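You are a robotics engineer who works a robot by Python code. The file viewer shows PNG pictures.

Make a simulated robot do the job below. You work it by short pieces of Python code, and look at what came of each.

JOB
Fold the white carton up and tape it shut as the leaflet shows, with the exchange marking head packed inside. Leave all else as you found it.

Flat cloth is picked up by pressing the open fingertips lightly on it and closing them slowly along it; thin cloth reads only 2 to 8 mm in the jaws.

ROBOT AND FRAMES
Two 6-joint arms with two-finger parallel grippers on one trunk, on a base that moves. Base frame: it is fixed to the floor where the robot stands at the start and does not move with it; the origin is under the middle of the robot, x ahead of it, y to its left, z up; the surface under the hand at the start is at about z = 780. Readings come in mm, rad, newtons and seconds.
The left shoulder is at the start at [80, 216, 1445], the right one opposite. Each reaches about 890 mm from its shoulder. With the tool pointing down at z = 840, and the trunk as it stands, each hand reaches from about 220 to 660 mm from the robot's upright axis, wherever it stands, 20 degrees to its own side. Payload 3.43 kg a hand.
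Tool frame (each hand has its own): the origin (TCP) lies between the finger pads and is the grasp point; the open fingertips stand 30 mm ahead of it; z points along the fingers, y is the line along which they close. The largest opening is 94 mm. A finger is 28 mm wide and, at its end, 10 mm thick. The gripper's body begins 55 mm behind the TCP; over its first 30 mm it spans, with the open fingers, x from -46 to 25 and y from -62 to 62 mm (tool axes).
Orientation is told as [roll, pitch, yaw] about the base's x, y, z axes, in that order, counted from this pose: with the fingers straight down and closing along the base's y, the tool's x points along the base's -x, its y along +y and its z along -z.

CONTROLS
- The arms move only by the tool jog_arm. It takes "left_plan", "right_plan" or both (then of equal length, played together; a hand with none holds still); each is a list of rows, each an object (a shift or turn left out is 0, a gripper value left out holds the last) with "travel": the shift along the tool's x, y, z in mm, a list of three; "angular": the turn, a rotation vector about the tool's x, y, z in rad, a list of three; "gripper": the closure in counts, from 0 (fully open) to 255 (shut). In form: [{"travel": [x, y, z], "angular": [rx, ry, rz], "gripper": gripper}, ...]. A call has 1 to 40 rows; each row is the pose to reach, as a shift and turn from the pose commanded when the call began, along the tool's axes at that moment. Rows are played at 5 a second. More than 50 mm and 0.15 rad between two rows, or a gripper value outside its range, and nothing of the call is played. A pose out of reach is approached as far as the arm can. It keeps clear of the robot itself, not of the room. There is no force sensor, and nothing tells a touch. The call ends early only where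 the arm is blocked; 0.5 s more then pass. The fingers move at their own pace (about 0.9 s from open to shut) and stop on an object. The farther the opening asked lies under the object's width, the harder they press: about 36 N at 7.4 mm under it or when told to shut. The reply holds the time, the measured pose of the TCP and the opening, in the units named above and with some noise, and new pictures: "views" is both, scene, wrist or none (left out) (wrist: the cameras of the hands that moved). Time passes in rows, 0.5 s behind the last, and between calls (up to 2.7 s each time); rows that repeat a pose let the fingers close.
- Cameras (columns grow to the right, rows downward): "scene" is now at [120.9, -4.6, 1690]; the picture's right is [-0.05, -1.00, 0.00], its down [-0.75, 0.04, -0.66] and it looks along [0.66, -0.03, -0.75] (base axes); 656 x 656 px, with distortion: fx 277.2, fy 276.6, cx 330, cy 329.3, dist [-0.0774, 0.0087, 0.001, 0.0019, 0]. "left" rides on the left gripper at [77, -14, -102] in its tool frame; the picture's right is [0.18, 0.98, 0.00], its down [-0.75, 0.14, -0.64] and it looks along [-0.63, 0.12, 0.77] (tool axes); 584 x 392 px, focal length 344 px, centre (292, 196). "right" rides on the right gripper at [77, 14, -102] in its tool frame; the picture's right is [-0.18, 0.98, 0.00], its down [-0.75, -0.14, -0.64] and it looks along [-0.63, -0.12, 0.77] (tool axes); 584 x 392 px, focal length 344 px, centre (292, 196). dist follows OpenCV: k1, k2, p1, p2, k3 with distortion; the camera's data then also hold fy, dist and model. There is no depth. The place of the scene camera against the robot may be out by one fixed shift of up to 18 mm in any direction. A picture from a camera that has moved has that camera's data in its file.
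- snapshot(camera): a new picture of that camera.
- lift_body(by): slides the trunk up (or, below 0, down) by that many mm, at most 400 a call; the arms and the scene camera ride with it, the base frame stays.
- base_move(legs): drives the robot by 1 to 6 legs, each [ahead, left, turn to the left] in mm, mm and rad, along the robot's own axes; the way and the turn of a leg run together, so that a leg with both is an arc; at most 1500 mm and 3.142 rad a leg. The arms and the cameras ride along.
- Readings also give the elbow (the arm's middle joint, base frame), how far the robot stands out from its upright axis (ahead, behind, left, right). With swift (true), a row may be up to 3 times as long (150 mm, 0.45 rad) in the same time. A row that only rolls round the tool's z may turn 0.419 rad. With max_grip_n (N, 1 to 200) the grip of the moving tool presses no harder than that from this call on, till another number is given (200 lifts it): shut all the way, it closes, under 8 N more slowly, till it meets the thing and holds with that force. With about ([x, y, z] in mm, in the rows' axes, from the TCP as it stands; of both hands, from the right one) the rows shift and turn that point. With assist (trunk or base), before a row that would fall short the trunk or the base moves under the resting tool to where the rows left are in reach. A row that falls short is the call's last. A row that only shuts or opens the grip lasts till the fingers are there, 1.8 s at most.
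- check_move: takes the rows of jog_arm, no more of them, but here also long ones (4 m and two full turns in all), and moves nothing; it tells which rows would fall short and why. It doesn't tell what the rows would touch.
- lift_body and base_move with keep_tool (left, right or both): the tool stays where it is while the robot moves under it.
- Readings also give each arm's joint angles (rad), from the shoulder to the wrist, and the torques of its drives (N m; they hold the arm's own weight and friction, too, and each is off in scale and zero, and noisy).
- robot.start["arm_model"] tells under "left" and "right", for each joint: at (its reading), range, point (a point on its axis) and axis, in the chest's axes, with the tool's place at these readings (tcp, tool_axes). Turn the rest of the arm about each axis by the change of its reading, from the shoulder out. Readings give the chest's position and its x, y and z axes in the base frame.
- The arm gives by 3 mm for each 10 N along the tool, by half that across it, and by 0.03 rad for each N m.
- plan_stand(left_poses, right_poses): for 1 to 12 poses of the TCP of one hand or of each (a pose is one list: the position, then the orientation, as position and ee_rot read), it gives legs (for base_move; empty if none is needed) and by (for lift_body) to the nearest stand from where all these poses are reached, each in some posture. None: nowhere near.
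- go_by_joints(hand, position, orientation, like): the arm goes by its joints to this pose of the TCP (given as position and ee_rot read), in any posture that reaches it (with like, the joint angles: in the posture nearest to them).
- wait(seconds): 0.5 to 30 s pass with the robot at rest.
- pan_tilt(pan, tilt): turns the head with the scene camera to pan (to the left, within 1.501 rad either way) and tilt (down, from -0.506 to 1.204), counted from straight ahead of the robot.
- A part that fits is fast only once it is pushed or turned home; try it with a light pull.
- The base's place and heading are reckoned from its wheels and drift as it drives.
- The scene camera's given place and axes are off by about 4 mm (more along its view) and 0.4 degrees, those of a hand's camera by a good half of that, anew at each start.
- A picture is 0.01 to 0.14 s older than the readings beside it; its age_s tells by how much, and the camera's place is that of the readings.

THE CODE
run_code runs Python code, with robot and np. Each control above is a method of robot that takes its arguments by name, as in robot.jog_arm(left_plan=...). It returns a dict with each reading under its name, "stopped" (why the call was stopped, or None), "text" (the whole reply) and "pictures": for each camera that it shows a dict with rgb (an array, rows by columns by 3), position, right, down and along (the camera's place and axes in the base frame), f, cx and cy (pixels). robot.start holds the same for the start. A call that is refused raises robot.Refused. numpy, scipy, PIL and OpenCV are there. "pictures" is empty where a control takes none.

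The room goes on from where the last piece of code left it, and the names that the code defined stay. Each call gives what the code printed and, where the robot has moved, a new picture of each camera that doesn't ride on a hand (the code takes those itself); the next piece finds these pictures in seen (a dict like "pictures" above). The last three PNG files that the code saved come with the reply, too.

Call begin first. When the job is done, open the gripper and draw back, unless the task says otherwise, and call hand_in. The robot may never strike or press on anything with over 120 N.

Request:
begin()

```text
The code runs in /workdir/runs/start0.
time_s: 0.0
left_position: [535.8, 243.3, 1008.9]
left_ee_rot: [0.0, -0.001, 0.0]
left_width: 93.8
left_joint angles: [0.061, 0.332, 0.0, 1.672, 0.0, -2.004, -0.061]
left_joint torques: [1.23, 14.2, -0.06, 6.63, 0.05, 0.02, -0.07]
left_elbow: [233.5, 224.5, 1113.8]
right_position: [535.2, -198.4, 925.7]
right_ee_rot: [0.0, 0.0, 0.001]
right_width: 94.3
right_joint angles: [-0.037, 0.279, 0.0, 1.484, 0.0, -1.763, 0.037]
right_joint torques: [0.08, 13.16, -0.46, 7.02, 0.1, -0.07, 0.01]
right_elbow: [213.4, -210.3, 1106.5]
trunk travel left (down, up): [-776.0, 64.0]
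robot x, y, heading: [0.7, 1.2, 0.001]
stands out: [582.0, 332.0, 306.0, 304.0]
chest position: [-0.4, 0.1, 1444.5]
chest axes: [[1.0, 0.0, -0.0002], [0.0, 1.0, 0.0], [0.0002, 0.0, 1.0]]
head pan, tilt: [-0.051, 0.855]
at 0 s; pictures: scene
```

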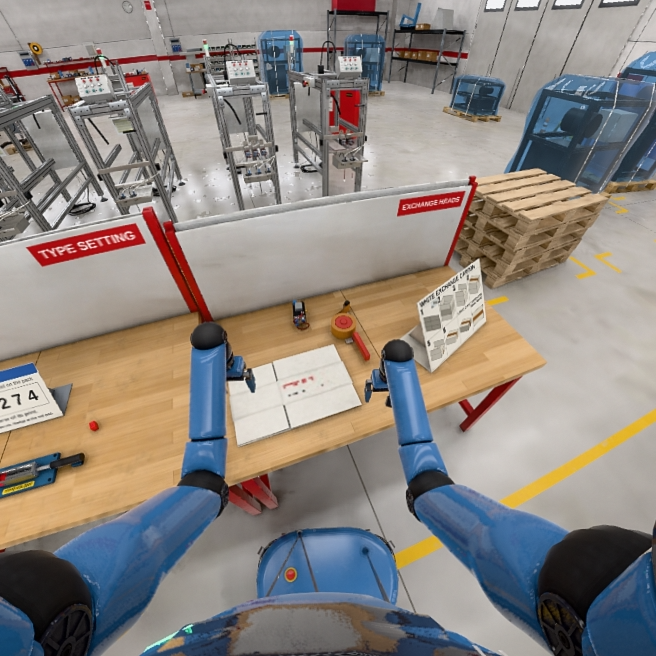

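```python
from PIL import Image
import numpy as np, cv2
print(robot.start.keys())
print(robot.start['arm_model'])
def save(p,name,scale=1,crop=None):
    im=Image.fromarray(p['rgb'] if isinstance(p,dict) else p)
    if crop: im=im.crop(crop)
    if scale!=1: im=im.resize((int(im.width*scale),int(im.height*scale)),Image.LANCZOS)
    im.save(name)
s=robot.snapshot(camera='scene'); print(s.keys()); print({k:v for k,v in s['pictures']['scene'].items() if k!='rgb'})
save(s['pictures']['scene'],'a.png',4,(200,240,520,470))
l=robot.snapshot(camera='left');r=robot.snapshot(camera='right')
save(l['pictures']['left'],'l.png',2);save(r['pictures']['right'],'r.png',2)
print(r['text'])
```

```text
dict_keys(['stopped', 'text', 'time_s', 'left_position', 'left_ee_rot', 'left_width', 'left_joint angles', 'left_joint torques', 'left_elbow', 'right_position', 'right_ee_rot', 'right_width', 'right_joint angles', 'right_joint torques', 'right_elbow', 'trunk travel left (down, up)', 'robot x, y, heading', 'stands out', 'chest position', 'chest axes', 'head pan, tilt', 'pictures', 'arm_model'])
{'left': {'at': [0.06109, 0.33109, 0.0, 1.67237, 0.0, -2.00364, -0.06109], 'range': [[-1.8675, 1.8675], [-1.15192, 2.16421], [0.0, 0.0], [0.03491, 2.56563], [-2.86234, 2.86234], [-2.00713, 2.00713], [-3.00197, 3.00197]], 'point': [[79.6, 215.6, 102.1], [79.7, 215.6, 0.2], [115.0, 217.8, -102.6], [232.3, 224.9, -330.4], [339.9, 231.5, -321.4], [535.5, 243.5, -230.8], [535.5, 243.5, -300.8]], 'axis': [[-0.0002, 0.0, 1.0], [0.061, -0.9981, 0.0], [0.0, 0.0, 0.0], [0.061, -0.9981, 0.0], [-0.906, -0.0554, -0.4196], [0.061, -0.9981, 0.0], [-0.0002, 0.0, 1.0]], 'slides': [False, False, False, False, False, False, False], 'tcp': [535.5, 243.5, -435.8], 'tool_axes': [[-1.0, 0.0, -0.0002], [0.0, 1.0, 0.0], [0.0002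, 0.0, -1.0]]}, 'right': {'at': [-0.03683, 0.27873, 0.0, 1.48353, 0.0, -1.76243, 0.037], 'range': [[-1.8675, 1.8675], [-1.15192, 2.16421], [0.0, 0.0], [0.03491, 2.56563], [-2.86234, 2.86234], [-2.00713, 2.00713], [-3.00197, 3.00197]], 'point': [[79.6, -215.6, 102.1], [79.7, -215.6, 0.2], [109.6, -214.5, -104.3], [215.0, -210.6, -338.0], [321.7, -206.7, -355.0], [533.5, -198.9, -313.8], [533.6, -198.9, -383.8]], 'axis': [[0.0002, 0.0, -1.0], [0.0369, -0.9993, 0.0], [0.0, 0.0, 0.0], [0.0369, -0.9993, 0.0], [0.981, 0.0362, 0.1907], [0.0369, -0.9993, 0.0], [0.0002, 0.0, -1.0]], 'slides': [False, False, False, False, False, False, False], 'tcp': [533.6, -198.9, -518.8], 'tool_axes': [[-1.0, 0.0, -0.0002], [0.0, 1.0, 0.0], [0.0002, 0.0, -1.0]]}}
dict_keys(['stopped', 'text', 'taken', 'pictures'])
{'position': array([ 120.9,   -4.6, 1690. ]), 'right': array([-0.0507, -0.9987,  0.    ]), 'down': array([-0.7535,  0.0382, -0.6563]), 'along': array([ 0.6555, -0.0333, -0.7545]), 'f': 277.2, 'cx': 330.0, 'cy': 329.3, 'fy': 276.6, 'dist': array([-0.0774,  0.0087,  0.001 ,  0.0019,  0.    ]), 'model': 'radial', 'age_s': 0.082}
taken
at 0 s; pictures: a.png, l.png, r.png
```

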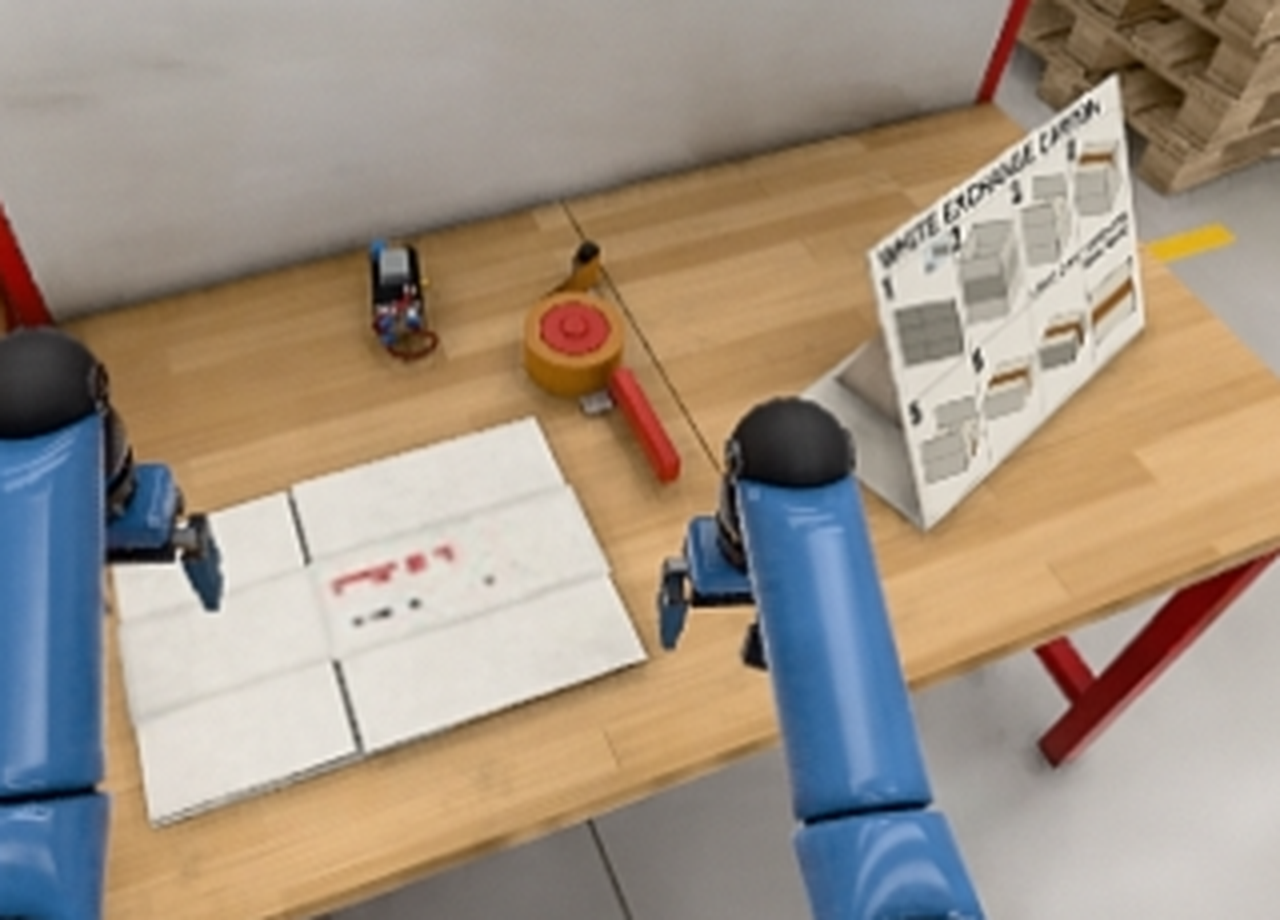

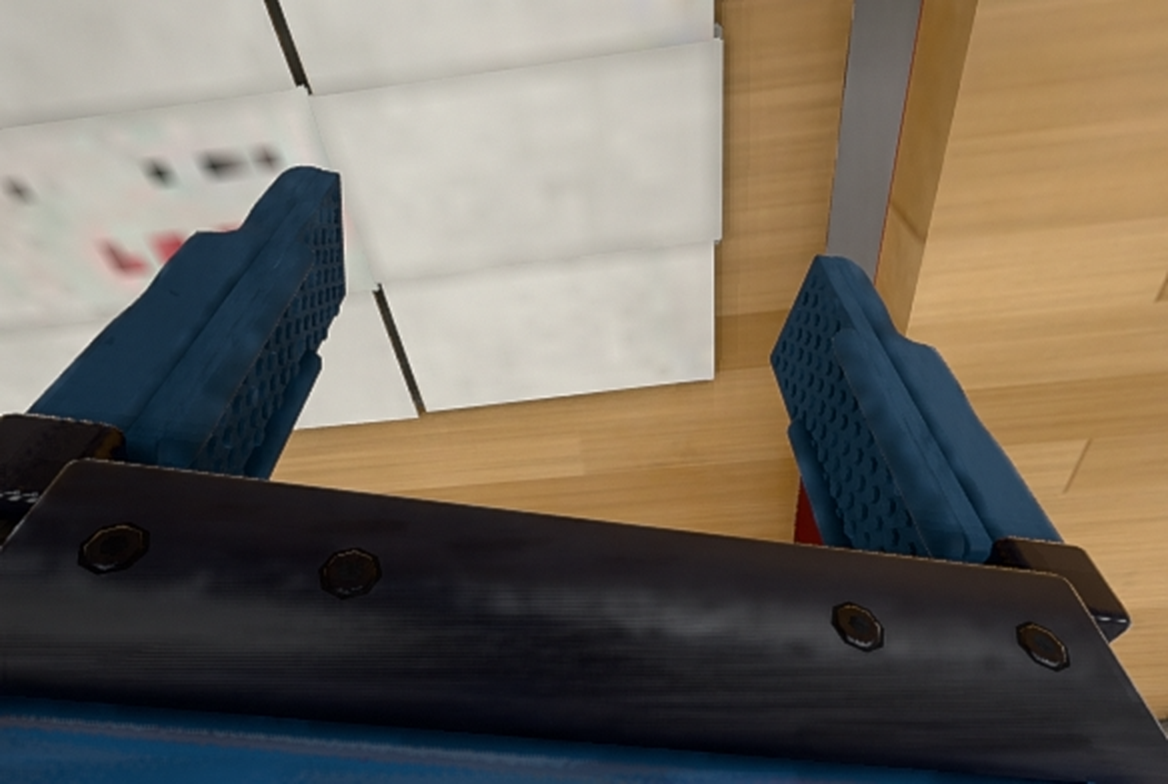

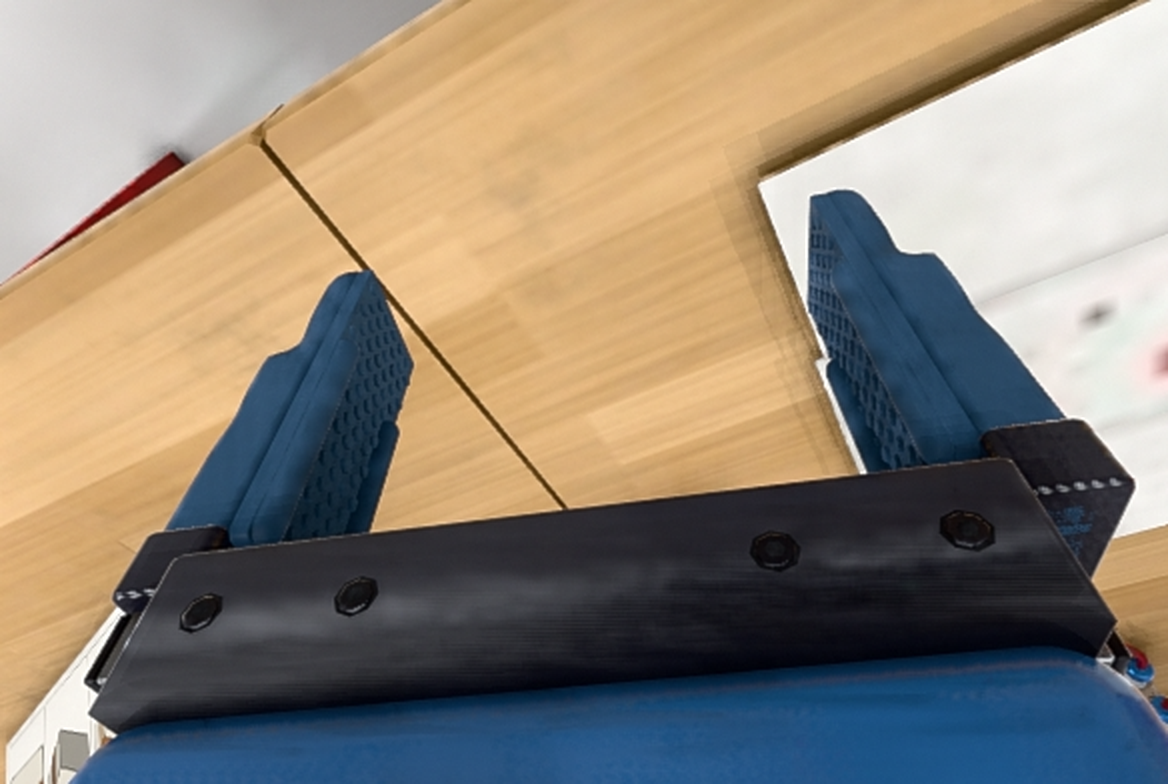

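```python
from scipy.spatial.transform import Rotation as Rot, Slerp
np.set_printoptions(precision=3,suppress=True,linewidth=160)
R0=np.diag([-1.,1,-1])
def rpy2R(r): return Rot.from_euler('xyz',r).as_matrix()@R0
def R2rpy(R): return Rot.from_matrix(R@R0.T).as_euler('xyz')
def unit(v): v=np.array(v,float); return v/np.linalg.norm(v)
def ray(p,u,v):
    fy=p.get('fy',p['f'])
    if 'dist' in p and p['dist'] is not None:
        K=np.array([[p['f'],0,p['cx']],[0,fy,p['cy']],[0,0,1.]])
        xy=cv2.undistortPointsIter(np.array([[[u,v]]],float),K,np.array(p['dist'],float),None,None,(3,100,1e-9))[0,0]
    else: xy=[(u-p['cx'])/p['f'],(v-p['cy'])/fy]
    return unit(np.array(p['along'])+xy[0]*np.array(p['right'])+xy[1]*np.array(p['down']))
def onz(p,u,v,z=780):
    d=ray(p,u,v);o=np.array(p['position']);return o+d*(z-o[2])/d[2]
def proj(p,X):
    X=np.atleast_2d(np.array(X,float))-np.array(p['position'])
    c=np.stack([X@p['right'],X@p['down'],X@p['along']],1)
    K=np.array([[p['f'],0,p['cx']],[0,p.get('fy',p['f']),p['cy']],[0,0,1.]])
    d=np.array(p['dist'],float) if p.get('dist') is not None else np.zeros(5)
    return cv2.projectPoints(c,np.zeros(3),np.zeros(3),K,d)[0][:,0]
def tri(obs):
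    A=np.zeros((3,3));b=np.zeros(3)
    for p,u,v in obs:
        d=ray(p,u,v);M=np.eye(3)-np.outer(d,d);A+=M;b+=M@np.array(p['position'])
    X=np.linalg.solve(A,b)
    return X,[float(np.linalg.norm(np.cross(X-np.array(p['position']),ray(p,u,v)))) for p,u,v in obs]
S0=s['pictures']['scene']; L0=l['pictures']['left']; R0p=r['pictures']['right']
for n,(u,v) in dict(c1=(152,824),c2=(647,660),c3=(533,418),slotn=(360,752),slotf=(291,488),lf1=(926,531),lf2=(1146,328),head=(400,300),roll=(575,350),hend=(670,480),te1=(280,920),te2=(1280,530),tb1=(60,320),tb2=(990,103)).items():
    print(n,onz(S0,200+u/4,240+v/4))
print({k:v for k,v in L0.items() if k!='rgb'})
```

```text
c1 [425.709 278.68  780.   ]
c2 [ 551.33  -138.581  780.   ]
c3 [827.08  -53.987 780.   ]
slotn [479.9   111.566 780.   ]
slotf [751.169 190.677 780.   ]
lf1 [ 669.117 -424.869  780.   ]
lf2 [ 920.074 -759.047  780.   ]
head [1005.037   87.612  780.   ]
roll [ 918.899 -105.377  780.   ]
hend [ 742.15  -185.318  780.   ]
te1 [348.698 168.59  780.   ]
te2 [ 647.509 -782.851  780.   ]
tb1 [994.558 475.866 780.   ]
tb2 [1347.365 -719.921  780.   ]
{'position': array([ 458.8,  227.7, 1110.5]), 'right': array([-0.183,  0.983,  0.   ]), 'down': array([0.753, 0.14 , 0.643]), 'along': array([ 0.632,  0.117, -0.766]), 'f': 344.3, 'cx': 292.0, 'cy': 196.0, 'age_s': 0.098}
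at 0 s; pictures: none, as the robot has not moved
```

```python
ST={'last':robot.start}
CMD={}
def sync(h=None,res=None):
    res=res or ST['last']
    for k in (['left','right'] if h is None else [h]):
        CMD[k]=(np.array(res[k+'_position'],float),rpy2R(res[k+'_ee_rot']))
sync()
GR={'left':0,'right':0}
def interp(p0,Ra,p1,Rb,n):
    rv=Rot.from_matrix(Ra.T@Rb).as_rotvec()
    return [(p0+(p1-p0)*t,Ra@Rot.from_rotvec(rv*t).as_matrix()) for t in np.arange(1,n+1)/n]
def nsteps(p0,Ra,p1,Rb,step,ast):
    return max(1,int(np.ceil(max(np.linalg.norm(p1-p0)/step,Rot.from_matrix(Ra.T@Rb).magnitude()/ast)-1e-6)))
def path(h,wps,step=40,ast=0.13,start=None):
    p,R=start or CMD[h];out=[]
    for w in wps:
        p1=np.array(w[0],float) if w[0] is not None else p;R1=w[1] if len(w)>1 and w[1] is not None else R
        out+=interp(p,R,p1,R1,nsteps(p,R,p1,R1,step,ast));p,R=p1,R1
    return out
def torows(h,poses):
    p0,Ra=CMD[h];rows=[]
    for q in poses:
        d={'travel':[float(x) for x in Ra.T@(q[0]-p0)],'angular':[float(x) for x in Rot.from_matrix(Ra.T@q[1]).as_rotvec()]}
        if len(q)>2 and q[2] is not None: d['gripper']=int(q[2])
        rows.append(d)
    return rows
def rep(res,hs=('left','right')):
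    for h in hs:
        p=np.array(res[h+'_position']);R=rpy2R(res[h+'_ee_rot'])
        print(f" {h} p={p} rpy={np.array(res[h+'_ee_rot'])} w={res[h+'_width']} err={p-CMD[h][0]} aerr={Rot.from_matrix(R@CMD[h][1].T).as_rotvec()} q={res[h+'_joint angles']}")
def play(left=None,right=None,quiet=False,**kw):
    P={k:list(v) for k,v in (('left',left),('right',right)) if v}
    n=max(len(v) for v in P.values())
    for k in P: P[k]+= [P[k][-1]]*(n-len(P[k]))
    i=0
    while i<n:
        m=min(40,n-i)
        # keep the relative turn under pi in each call
        for k in P:
            for j in range(m):
                if Rot.from_matrix(CMD[k][1].T@P[k][i+j][1]).magnitude()>2.6: m=max(1,j);break
        res=robot.jog_arm(**{k+'_plan':torows(k,P[k][i:i+m]) for k in P},**kw)
        ST['last']=res
        if res['stopped']:
            print('STOPPED',res['stopped']);print(res['text'][:700])
            for k in P: sync(k,res)
            rep(res,P.keys());return res
        for k in P: CMD[k]=(P[k][i+m-1][0],P[k][i+m-1][1])
        i+=m
    if not quiet: rep(res,P.keys())
    return res
def mv(h,p=None,R=None,step=40,ast=0.13,**kw):
    return play(**{h:path(h,[(p,R)],step,ast)},**kw)
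def grip(h,g,n=1,**kw):
    GR[h]=g
    return play(**{h:[(CMD[h][0],CMD[h][1],g)]*n},**kw)
def chk(h,wps,step=100,ast=0.4):
    rows=torows(h,path(h,wps,step,ast))
    r=robot.check_move(**{h+'_plan':rows});print(r['text']);return r
def snap(c): return robot.snapshot(camera=c)['pictures'][c]
CAMP={'left':np.array([77,-14,-102.]),'right':np.array([77,14,-102.])}
def camaxes(h):
    p=L0 if h=='left' else R0p
    R=rpy2R(robot.start[h+'_ee_rot'])
    return R.T@np.stack([p['right'],p['down'],p['along']],1)
CAMR={h:camaxes(h) for h in ('left','right')}
print(CAMR)
def lookpose(h,campos,target,upv,pix=(292,120)):
    # tool pose so that the camera at campos sees target at pix; picture-up roughly along upv
    a=unit(np.array(target)-np.array(campos));d=-(np.array(upv,float));d=unit(d-a*(d@a));rr=np.cross(d,a)
    W=np.stack([rr,d,a],1)
    c=unit([(pix[0]-292)/344,(pix[1]-196)/344,1]);dd=unit(np.array([0,1,0])-c*c[1]);C=np.stack([np.cross(dd,c),dd,c],1)
    Rc=W@C.T;R=Rc@CAMR[h].T
    U,_,Vt=np.linalg.svd(R);R=U@Vt
    return np.array(campos)-R@CAMP[h],R
tgt=np.array([825,-570,900.])
for cp in ([520,-700,1050],[480,-620,1080]):
  for up in ([0,0,-1],[0,0,1]):
    p,R=lookpose('right',cp,tgt,up,(292,130));print(p,R2rpy(R),R[:,2])
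    chk('right',[([535,-250,1050],None),(p,R)])
```

```text
{'left': array([[ 0.183, -0.754, -0.631],
       [ 0.983,  0.14 ,  0.118],
       [-0.   , -0.642,  0.767]]), 'right': array([[-0.185, -0.754, -0.63 ],
       [ 0.983, -0.142, -0.119],
       [ 0.001, -0.641,  0.768]])}
[ 633.547 -650.969 1014.899] [-0.136 -0.627  0.634] [ 0.549  0.235 -0.802]
right hand would fall short: row 2, 3, 7 (row 2: joint 5 at its end (1 is at the shoulder); short by 42.0 mm and 0.0 rad; the last pose is in reach with the trunk moved by -100.0 mm; with assist the robot looks for a place from which the rows are in reach)
[ 619.595 -658.184  980.277] [ 1.985  1.368 -0.762] [0.917 0.39  0.081]
right hand would fall short: row 2, 3, 4, 6, 7, 8, 9 (row 2: joint 5 at its end (1 is at the shoulder); short by 42.0 mm and 0.0 rad; the last pose is in reach with the trunk moved by -250.0 mm; with assist the robot looks for a place from which the rows are in reach)
[ 600.355 -601.968 1038.545] [-0.122 -0.577  0.367] [ 0.549  0.08  -0.832]
right hand would fall short: row 2, 3 (row 2: joint 5 at its end (1 is at the shoulder); short by 42.0 mm and 0.0 rad; another posture of the arm reaches the last pose; with assist the robot looks for a place from which the rows are in reach)
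[ 583.269 -605.623 1004.781] [ 1.729  1.382 -1.272] [0.989 0.143 0.029]
right hand would fall short: row 2, 3, 4 (row 2: joint 5 at its end (1 is at the shoulder); short by 42.0 mm and 0.0 rad; another posture of the arm reaches the last pose; with assist the robot looks for a place from which the rows are in reach)
at 0 s; pictures: scene
```

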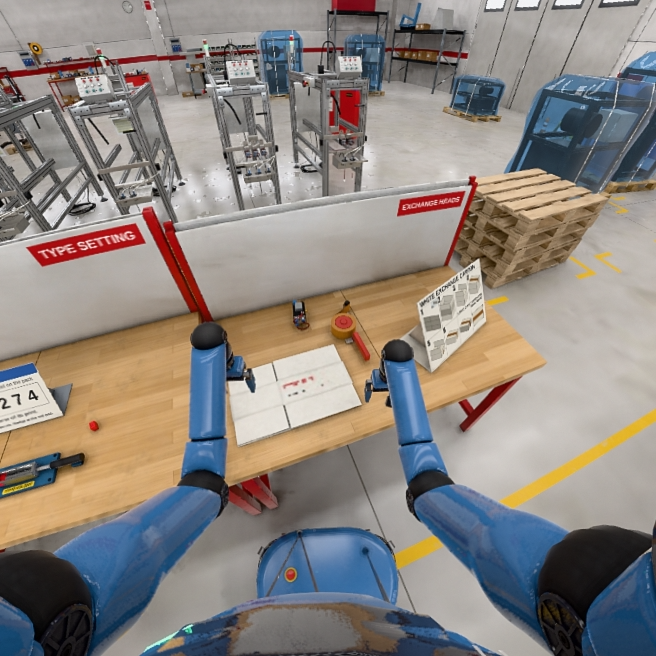

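```python
from scipy.optimize import least_squares
AM=robot.start['arm_model'];JI=[0,1,3,4,5,6]
def rotm(ax,a):
    K=np.array([[0,-ax[2],ax[1]],[ax[2],0,-ax[0]],[-ax[1],ax[0],0]]);return np.eye(3)+np.sin(a)*K+(1-np.cos(a))*K@K
AMn={h:dict(ax=[unit(AM[h]['axis'][j]) for j in JI],pt=[np.array(AM[h]['point'][j]) for j in JI],at=np.array([AM[h]['at'][j] for j in JI]),rg=np.array([AM[h]['range'][j] for j in JI]),tcp=np.array(AM[h]['tcp']),T=np.array(AM[h]['tool_axes']).T) for h in AM}
def chest(res=None):
    res=res or ST['last'];return np.array(res['chest position'],float),np.array(res['chest axes'],float).T
def fk(h,q,ch=None,full=False):
    m=AMn[h];R=np.eye(3);t=np.zeros(3);pts=[];axs=[]
    for j in range(6):
        pts.append(R@m['pt'][j]+t);axs.append(R@m['ax'][j])
        Rj=rotm(m['ax'][j],q[j]-m['at'][j]);t=t+R@(m['pt'][j]-Rj@m['pt'][j]);R=R@Rj
    cp,cR=ch or chest()
    P=cR@(R@m['tcp']+t)+cp;RR=cR@R@m['T']
    if full: return P,RR,[cR@x+cp for x in pts],[cR@a for a in axs]
    return P,RR
def qnow(h): return np.array(ST['last'][h+'_joint angles'])[JI]
def ik(h,p,R,q0=None,ch=None,it=60):
    q=np.array(qnow(h) if q0 is None else q0,float);rg=AMn[h]['rg'];ch=ch or chest()
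    for i in range(it):
        P,RR,pts,axs=fk(h,q,ch,True)
        e=np.r_[(p-P)/300,Rot.from_matrix(R@RR.T).as_rotvec()]
        if np.linalg.norm(e)<1e-4: break
        J=np.stack([np.r_[np.cross(a,P-x)/300,a] for a,x in zip(axs,pts)],1)
        dq=np.linalg.solve(J.T@J+1e-3*np.eye(6),J.T@e)
        dq*=min(1,0.4/np.abs(dq).max())
        q=np.clip(q+dq,rg[:,0],rg[:,1])
    return q,np.linalg.norm(e[:3])*300,np.linalg.norm(e[3:])
def simpath(h,poses,q0=None,ch=None,verbose=True):
    q=qnow(h) if q0 is None else q0;rg=AMn[h]['rg'];worst=0;mm=9;jump=0;qs=[]
    for P in poses:
        q1,e,a=ik(h,P[0],P[1],q,ch);jump=max(jump,np.abs(q1-q).max());q=q1;qs.append(q)
        worst=max(worst,e+a*300);mm=min(mm,np.minimum(q-rg[:,0],rg[:,1]-q).min())
    if verbose: print(f'{h}: n={len(poses)} worst={worst:.1f} margin={mm:.2f} jump={jump:.2f} qend={q}')
    return worst,mm,jump,qs
p,R=lookpose('right',[500,-650,1060],tgt,[0,0,-1],(292,130))
pp=path('right',[([535,-300,960],rpy2R([0,-0.3,0])),([520,-540,1000],rpy2R([0,-0.6,0.3])),(p,R)])
w=simpath('right',pp);print(p)
if w[0]<2:
    play(right=pp)
    A=snap('right');save(np.rot90(A['rgb'],2).copy(),'r.png',2.5)
```

```text
right: n=14 worst=0.0 margin=0.29 jump=0.23 qend=[ 0.795  0.812  0.772  0.548 -1.283 -1.301]
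[ 619.211 -620.055 1022.302]
 right p=[ 618.9 -621.  1020.8] rpy=[-0.126 -0.605  0.464] w=94.3 err=[-0.311 -0.945 -1.502] aerr=[ 0.003  0.003 -0.002] q=[0.799, 0.806, 0.0, 0.78, 0.548, -1.288, -1.3]
at 3 s; pictures: scene, r.png
```

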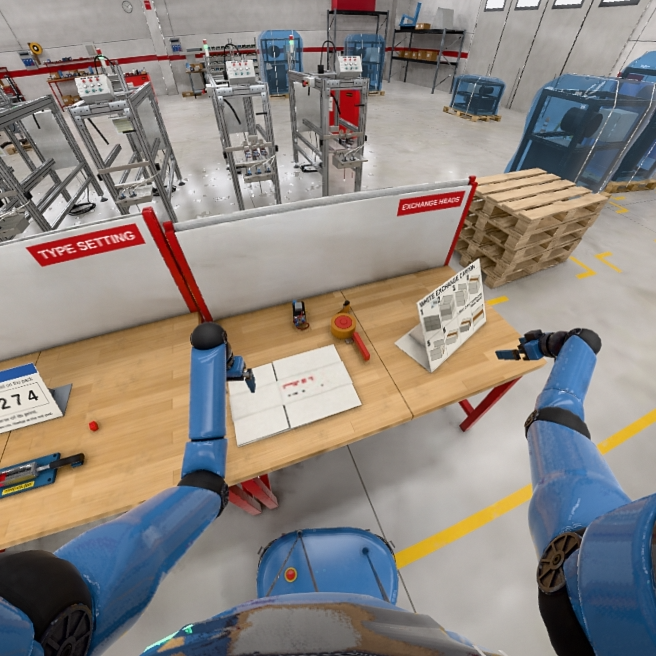

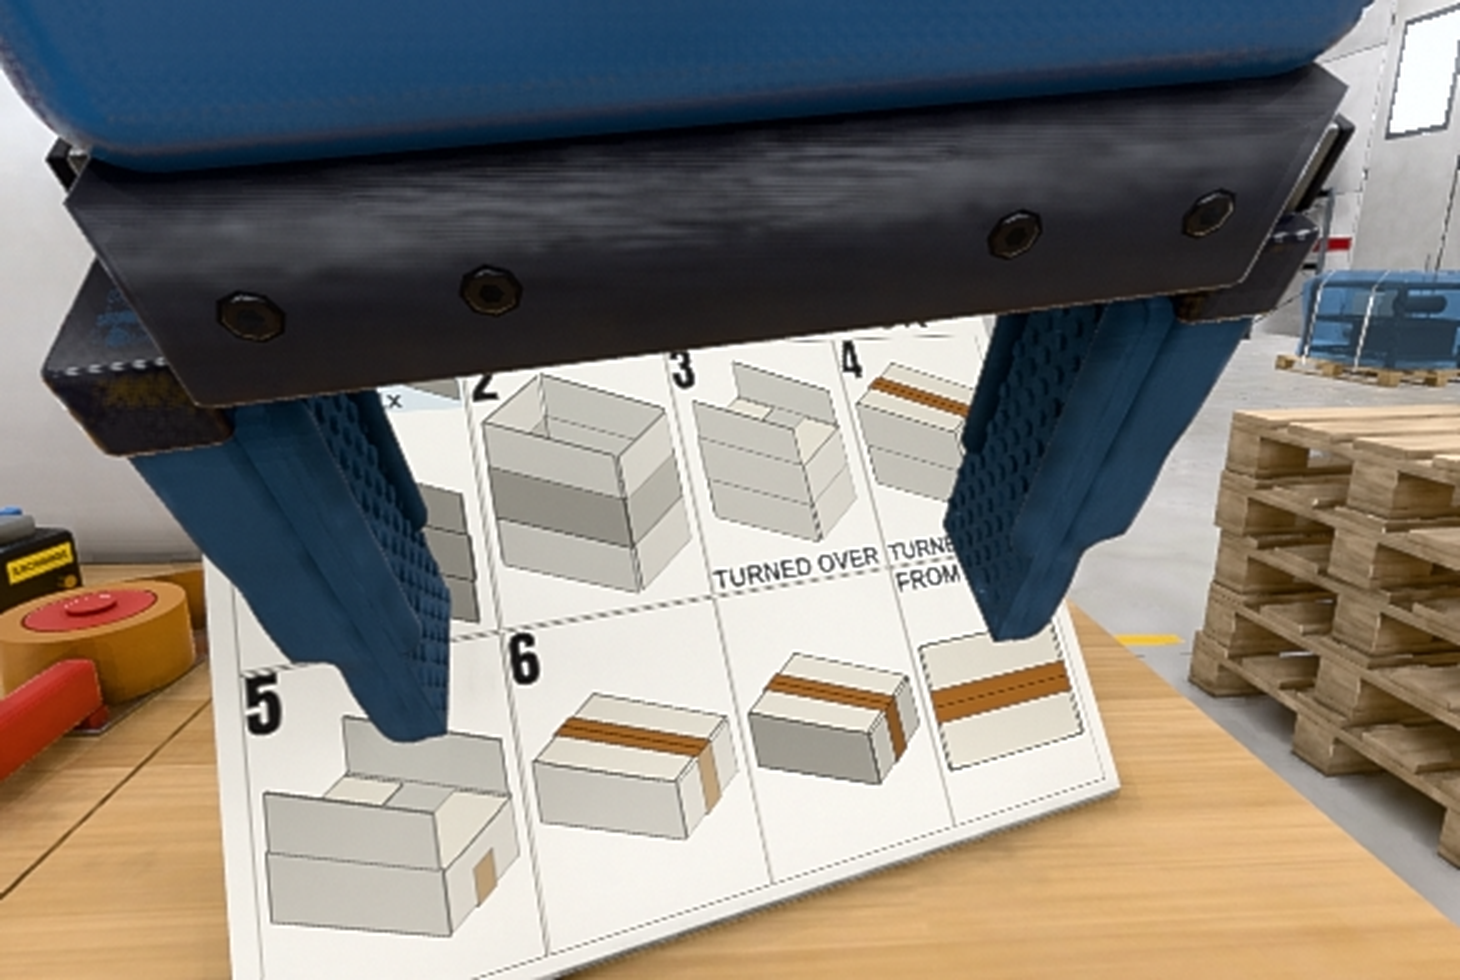

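```python
p,R=lookpose('right',[530,-680,1020],[835,-560,960],[0,0,-1],(292,95))
pp=path('right',[(p,R)]);w=simpath('right',pp);print(p)
if w[0]<2:
    play(right=pp)
    B=snap('right');save(np.rot90(B['rgb'],2).copy(),'r.png',2.5)
p,R=lookpose('right',[580,-720,1010],[890,-640,950],[0,0,-1],(292,95))
pp=path('right',[(p,R)]);w=simpath('right',pp);print(p)
if w[0]<2:
    play(right=pp)
    C=snap('right');save(np.rot90(C['rgb'],2).copy(),'r2.png',2.5)
```

```text
right: n=3 worst=20.2 margin=0.38 jump=0.26 qend=[ 0.86   0.921  0.435  0.998 -1.163 -1.744]
[ 649.184 -632.481 1028.132]
right: n=3 worst=96.7 margin=0.22 jump=0.52 qend=[ 0.838  0.941  0.435  0.892 -1.005 -1.567]
[ 704.122 -687.366 1017.593]
at 3 s; pictures: none, as the robot has not moved
```

```python
res=robot.lift_body(by=-120,keep_tool='both');ST['last']=res;print(res['text']);sync()
p,R=lookpose('right',[520,-670,1010],[835,-560,960],[0,0,-1],(292,95))
pp=path('right',[(p,R)]);w=simpath('right',pp);print(p)
if w[0]<2:
    play(right=pp)
    B=snap('right');save(np.rot90(B['rgb'],2).copy(),'r.png',2.5)
p,R=lookpose('right',[560,-730,1010],[890,-640,950],[0,0,-1],(292,95))
pp=path('right',[(p,R)]);w=simpath('right',pp);print(p)
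if w[0]<2:
    play(right=pp)
    C=snap('right');save(np.rot90(C['rgb'],2).copy(),'r2.png',2.5)
```

```text
time_s: 3.9
left_position: [536.0, 243.2, 1008.6]
left_ee_rot: [0.0, -0.001, 0.0]
left_width: 93.8
left_joint angles: [0.061, 0.332, 0.0, 1.672, 0.0, -2.004, -0.061]
left_joint torques: [0.4, 14.32, -0.17, 6.23, 0.07, 0.12, -0.02]
left_elbow: [231.2, 225.5, 1114.2]
left hand out of reach, approached as far as the arm can: row 1
right_position: [617.4, -619.9, 1022.2]
right_ee_rot: [-0.13, -0.606, 0.464]
right_width: 94.3
right_joint angles: [0.799, 0.805, 0.0, 0.784, 0.546, -1.286, -1.297]
right_joint torques: [0.11, 20.37, -0.27, 7.59, 0.7, 0.31, 0.03]
right_elbow: [280.8, -419.7, 1219.3]
trunk travel left (down, up): [-774.0, 66.0]
robot x, y, heading: [0.7, 1.2, 0.001]
stands out: [666.0, 332.0, 305.0, 708.0]
chest position: [0.8, -2.0, 1444.2]
chest axes: [[1.0, 0.0, -0.0005], [0.0, 1.0, 0.0002], [0.0005, -0.0002, 1.0]]
head pan, tilt: [-0.051, 0.855]
right: n=4 worst=5.1 margin=0.10 jump=0.37 qend=[ 0.867  1.033  0.139  1.131 -1.058 -1.932]
[ 640.63  -627.258 1022.272]
right: n=3 worst=88.5 margin=0.24 jump=0.51 qend=[ 0.872  0.938  0.435  0.926 -1.048 -1.62 ]
[ 683.57  -695.694 1019.083]
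at 4 s; pictures: scene
```

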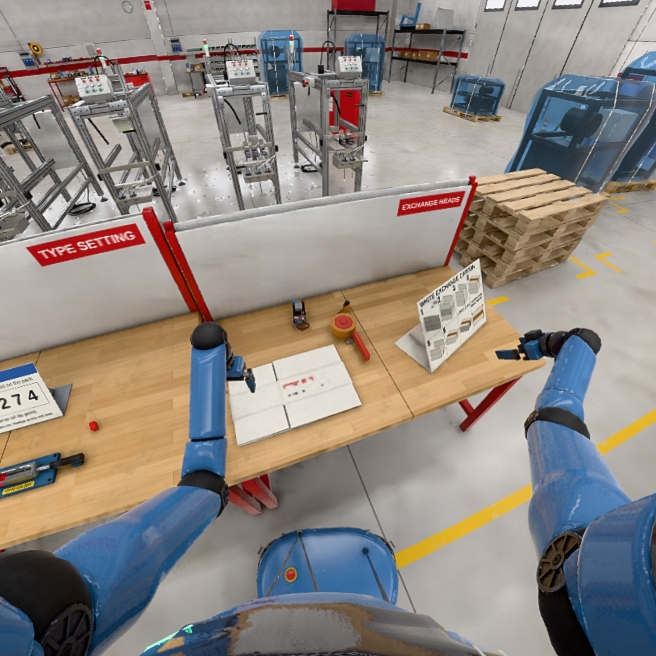

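```python
mv('left',[560,243,1050],rpy2R([0,-0.7,0]))
res=robot.lift_body(by=-120,keep_tool='both');ST['last']=res;print(res['text'][-500:]);sync()
p,R=lookpose('right',[520,-670,1010],[835,-560,960],[0,0,-1],(292,95))
pp=path('right',[(p,R)]);w=simpath('right',pp);print(p)
if w[0]<2:
    play(right=pp)
    B=snap('right');save(np.rot90(B['rgb'],2).copy(),'r.png',2.5)
p,R=lookpose('right',[540,-710,1010],[890,-640,950],[0,0,-1],(292,95))
pp=path('right',[(p,R)]);w=simpath('right',pp);print(p)
if w[0]<2:
    play(right=pp)
    C=snap('right');save(np.rot90(C['rgb'],2).copy(),'r2.png',2.5)
```

```text
left p=[ 560.6  242.5 1051.4] rpy=[-0.003 -0.699  0.004] w=93.8 err=[ 0.6 -0.5  1.4] aerr=[-0.002  0.001  0.002] q=[0.08, 0.049, 0.0, 2.032, 0.054, -1.386, -0.068]
right_ee_rot: [-0.13, -0.606, 0.464]
right_width: 94.3
right_joint angles: [0.799, 0.843, 0.0, 1.091, 0.522, -1.585, -1.121]
right_joint torques: [0.27, 20.49, -0.46, 7.05, 0.68, 0.42, -0.03]
right_elbow: [283.8, -423.8, 1111.8]
trunk travel left (down, up): [-654.0, 186.0]
robot x, y, heading: [0.7, 1.2, 0.001]
stands out: [666.0, 332.0, 305.0, 708.0]
chest position: [0.7, -0.3, 1324.6]
chest axes: [[1.0, 0.0, -0.0001], [0.0, 1.0, 0.0001], [0.0001, -0.0001, 1.0]]
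head pan, tilt: [-0.051, 0.855]
right: n=4 worst=0.0 margin=0.48 jump=0.11 qend=[ 0.869  0.84   0.91   0.942 -1.366 -1.404]
[ 640.63  -627.258 1022.272]
 right p=[ 641.3 -628.  1020.9] rpy=[-0.285 -0.987  0.678] w=94.3 err=[ 0.67  -0.742 -1.372] aerr=[ 0.002 -0.001  0.002] q=[0.869, 0.846, 0.0, 0.897, 0.946, -1.367, -1.412]
right: n=2 worst=0.0 margin=0.39 jump=0.31 qend=[ 0.878  1.086  0.421  0.958 -1.125 -1.527]
[ 665.571 -684.291 1019.993]
 right p=[ 665.5 -684.9 1017.8] rpy=[-0.271 -0.971  0.533] w=94.3 err=[-0.071 -0.609 -2.193] aerr=[ 0.004 -0.001  0.007] q=[0.88, 1.108, 0.0, 0.38, 0.97, -1.122, -1.548]
at 10 s; pictures: scene, r.png, r2.png
```

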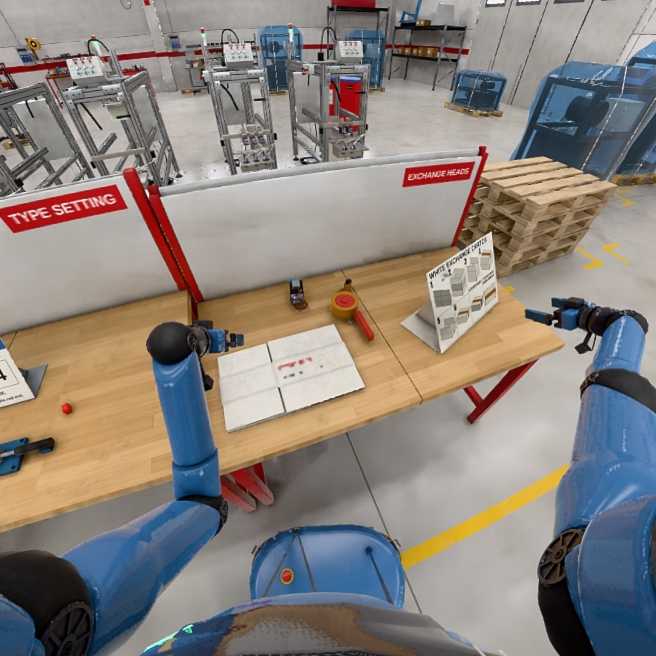

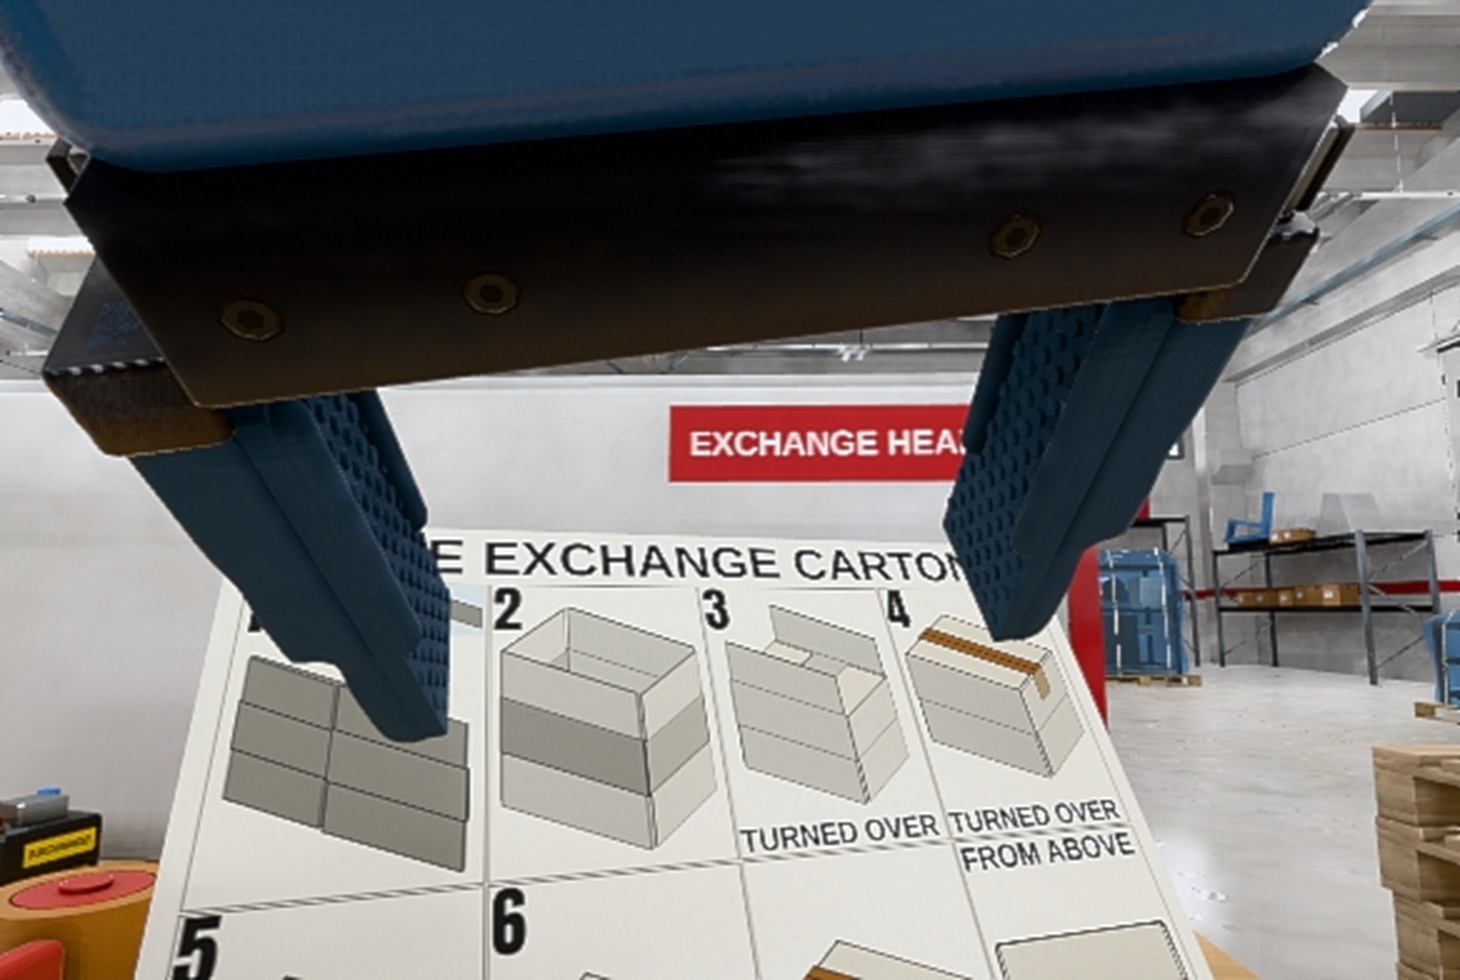

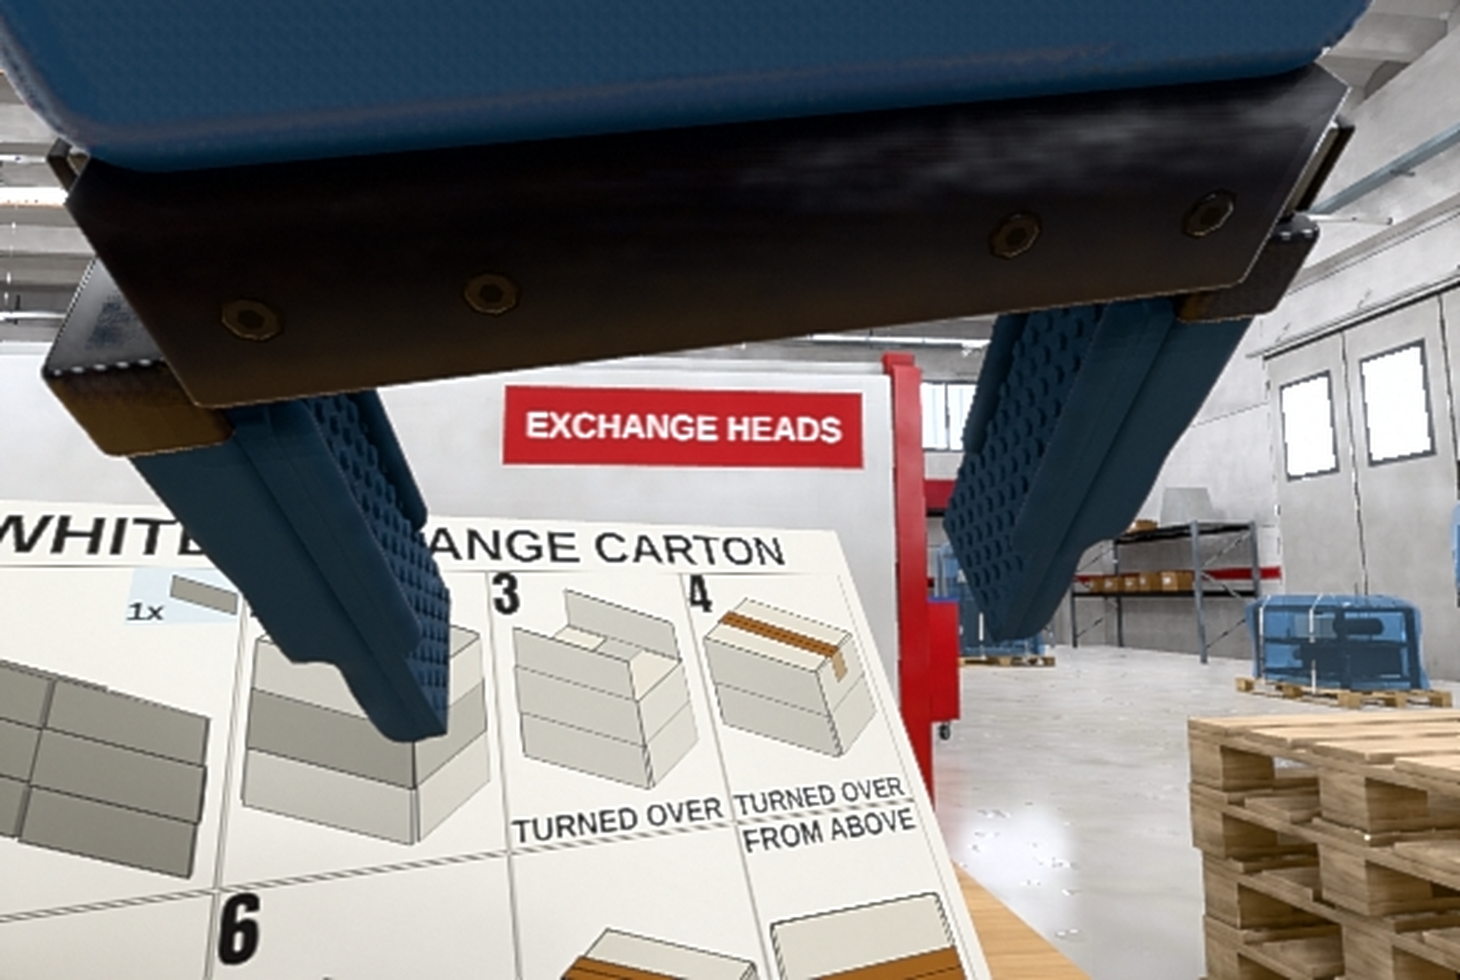

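```python
def rot180(p): return np.rot90(p['rgb'],2).copy()
save(rot180(A),'a.png',4.5,(90,230,450,390))
save(rot180(B),'b.png',5,(190,225,450,365))
```

```text
at 10 s; pictures: a.png, b.png
```

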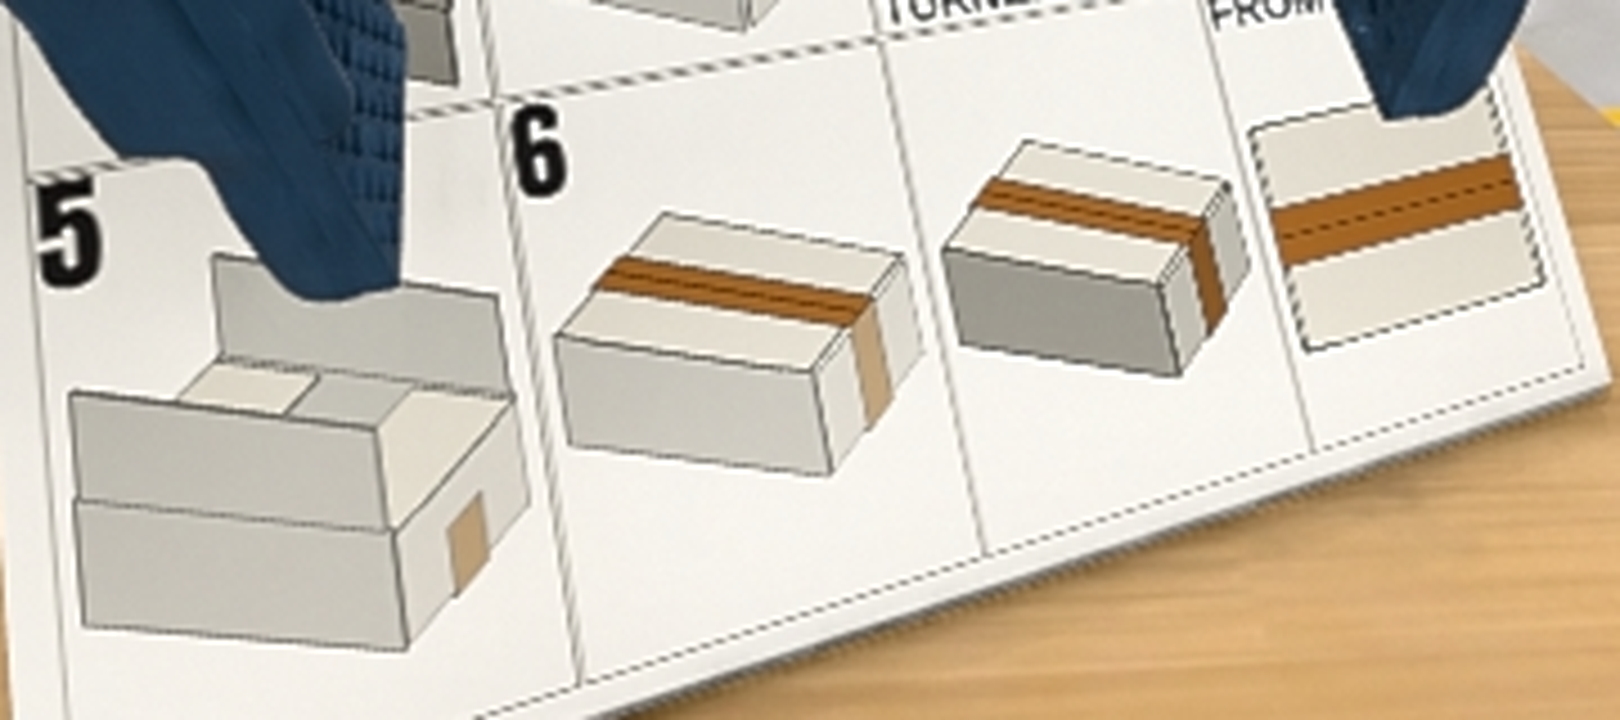

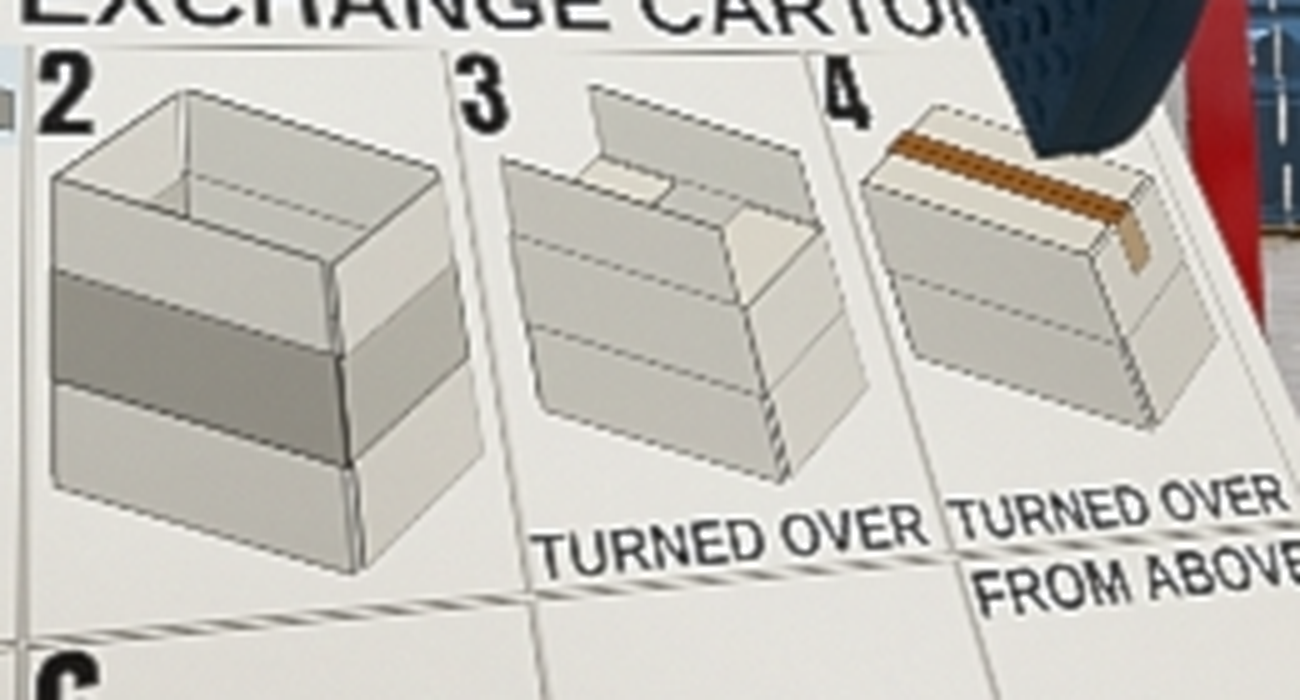

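```python
pp=path('right',[([540,-560,1030],rpy2R([0,-0.8,0.4])),([600,-250,1030],rpy2R([0,-0.6,0.2]))])
w=simpath('right',pp);play(right=pp)
p,R=lookpose('right',[700,-150,1060],[880,-120,800],[-1,-0.2,0],(292,110))
pp=path('right',[(p,R)]);w=simpath('right',pp);print(p,R2rpy(R))
if w[0]<2:
    play(right=pp)
    T1=snap('right');save(rot180(T1),'r.png',2.5)
```

```text
right: n=13 worst=0.0 margin=0.21 jump=0.47 qend=[ 0.141  0.364  2.014  0.195 -1.801 -0.24 ]
 right p=[ 599.7 -249.4 1028.1] rpy=[ 0.001 -0.598  0.201] w=94.3 err=[-0.3  0.6 -1.9] aerr=[0.    0.002 0.002] q=[0.136, 0.361, 0.0, 2.009, 0.195, -1.796, -0.239]
right: n=6 worst=20.0 margin=0.01 jump=0.80 qend=[-0.118  1.335  0.05  -0.009 -1.22  -0.266]
[ 792.05  -133.029  971.865] [-0.052 -0.154  0.39 ]
at 14 s; pictures: scene
```

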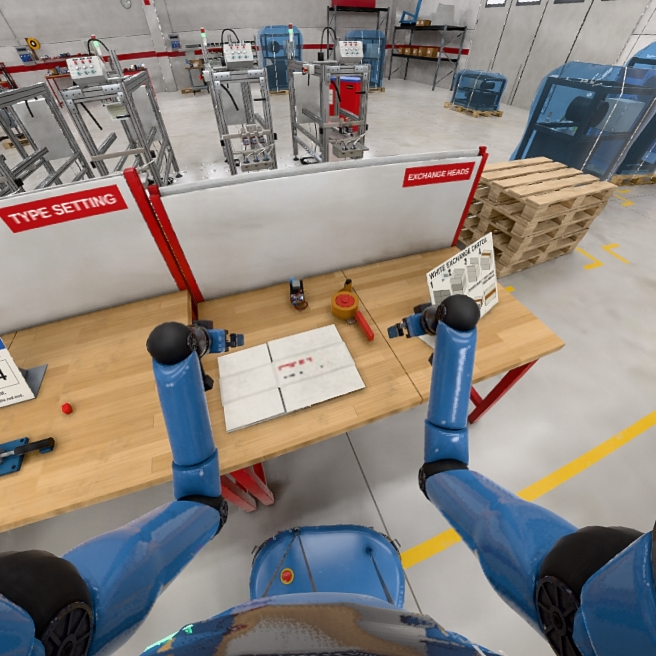

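```python
S1=seen['scene']
save(S1,'a.png',4,(180,380,500,620))
e1=onz(S1,10,528);e2=onz(S1,563,346);print(e1,e2,np.arctan2(e2[0]-e1[0],e1[1]-e2[1]))
TH=np.arctan2(e2[0]-e1[0],e1[1]-e2[1]);Rw=Rot.from_euler('z',TH).as_matrix()
for n,(u,v,z) in dict(e1=(10,528,780),leg1=(250,510,0),leg2=(270,502,0),leg3=(470,422,0),base=(330,526,300),base2=(330,526,200),back=(270,284,780)).items(): print(n,Rw.T@onz(S1,u,v,z))
print(ST['last']['text'])
```

```text
[177.656 810.558 780.   ] [ 677.283 -908.72   780.   ] 0.2828137601720171
e1 [396.791 728.781 780.   ]
leg1 [420.334 272.586   0.   ]
leg2 [425.087 170.869   0.   ]
leg3 [  443.389 -1027.727     0.   ]
base [210.583 -70.189 300.   ]
base2 [218.165 -72.707 200.   ]
back [1099.535  -98.545  780.   ]
time_s: 13.5
left_position: [561.3, 242.3, 1049.2]
left_ee_rot: [-0.004, -0.695, 0.004]
left_width: 93.8
left_joint angles: [0.08, 0.25, 0.0, 2.229, 0.054, -1.784, -0.047]
left_joint torques: [1.37, 12.21, -0.53, 5.92, 0.16, 0.83, -0.03]
left_elbow: [203.2, 229.3, 978.4]
right_position: [599.7, -249.4, 1028.1]
right_ee_rot: [0.001, -0.598, 0.201]
right_width: 94.3
right_joint angles: [0.136, 0.361, 0.0, 2.009, 0.195, -1.796, -0.239]
right_joint torques: [0.55, 14.1, -0.63, 5.95, 0.3, 0.71, 0.02]
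right_elbow: [241.6, -236.4, 996.9]
right joints allow a turn about the tool's z of: [3.142, -2.618]
trunk travel left (down, up): [-654.0, 186.0]
robot x, y, heading: [0.7, 1.2, 0.001]
stands out: [639.0, 332.0, 305.0, 319.0]
chest position: [0.8, 0.3, 1320.9]
chest axes: [[1.0, -0.0001, -0.0001], [0.0001, 1.0, 0.0002], [0.0001, -0.0002, 1.0]]
head pan, tilt: [-0.051, 0.855]
at 14 s; pictures: a.png
```

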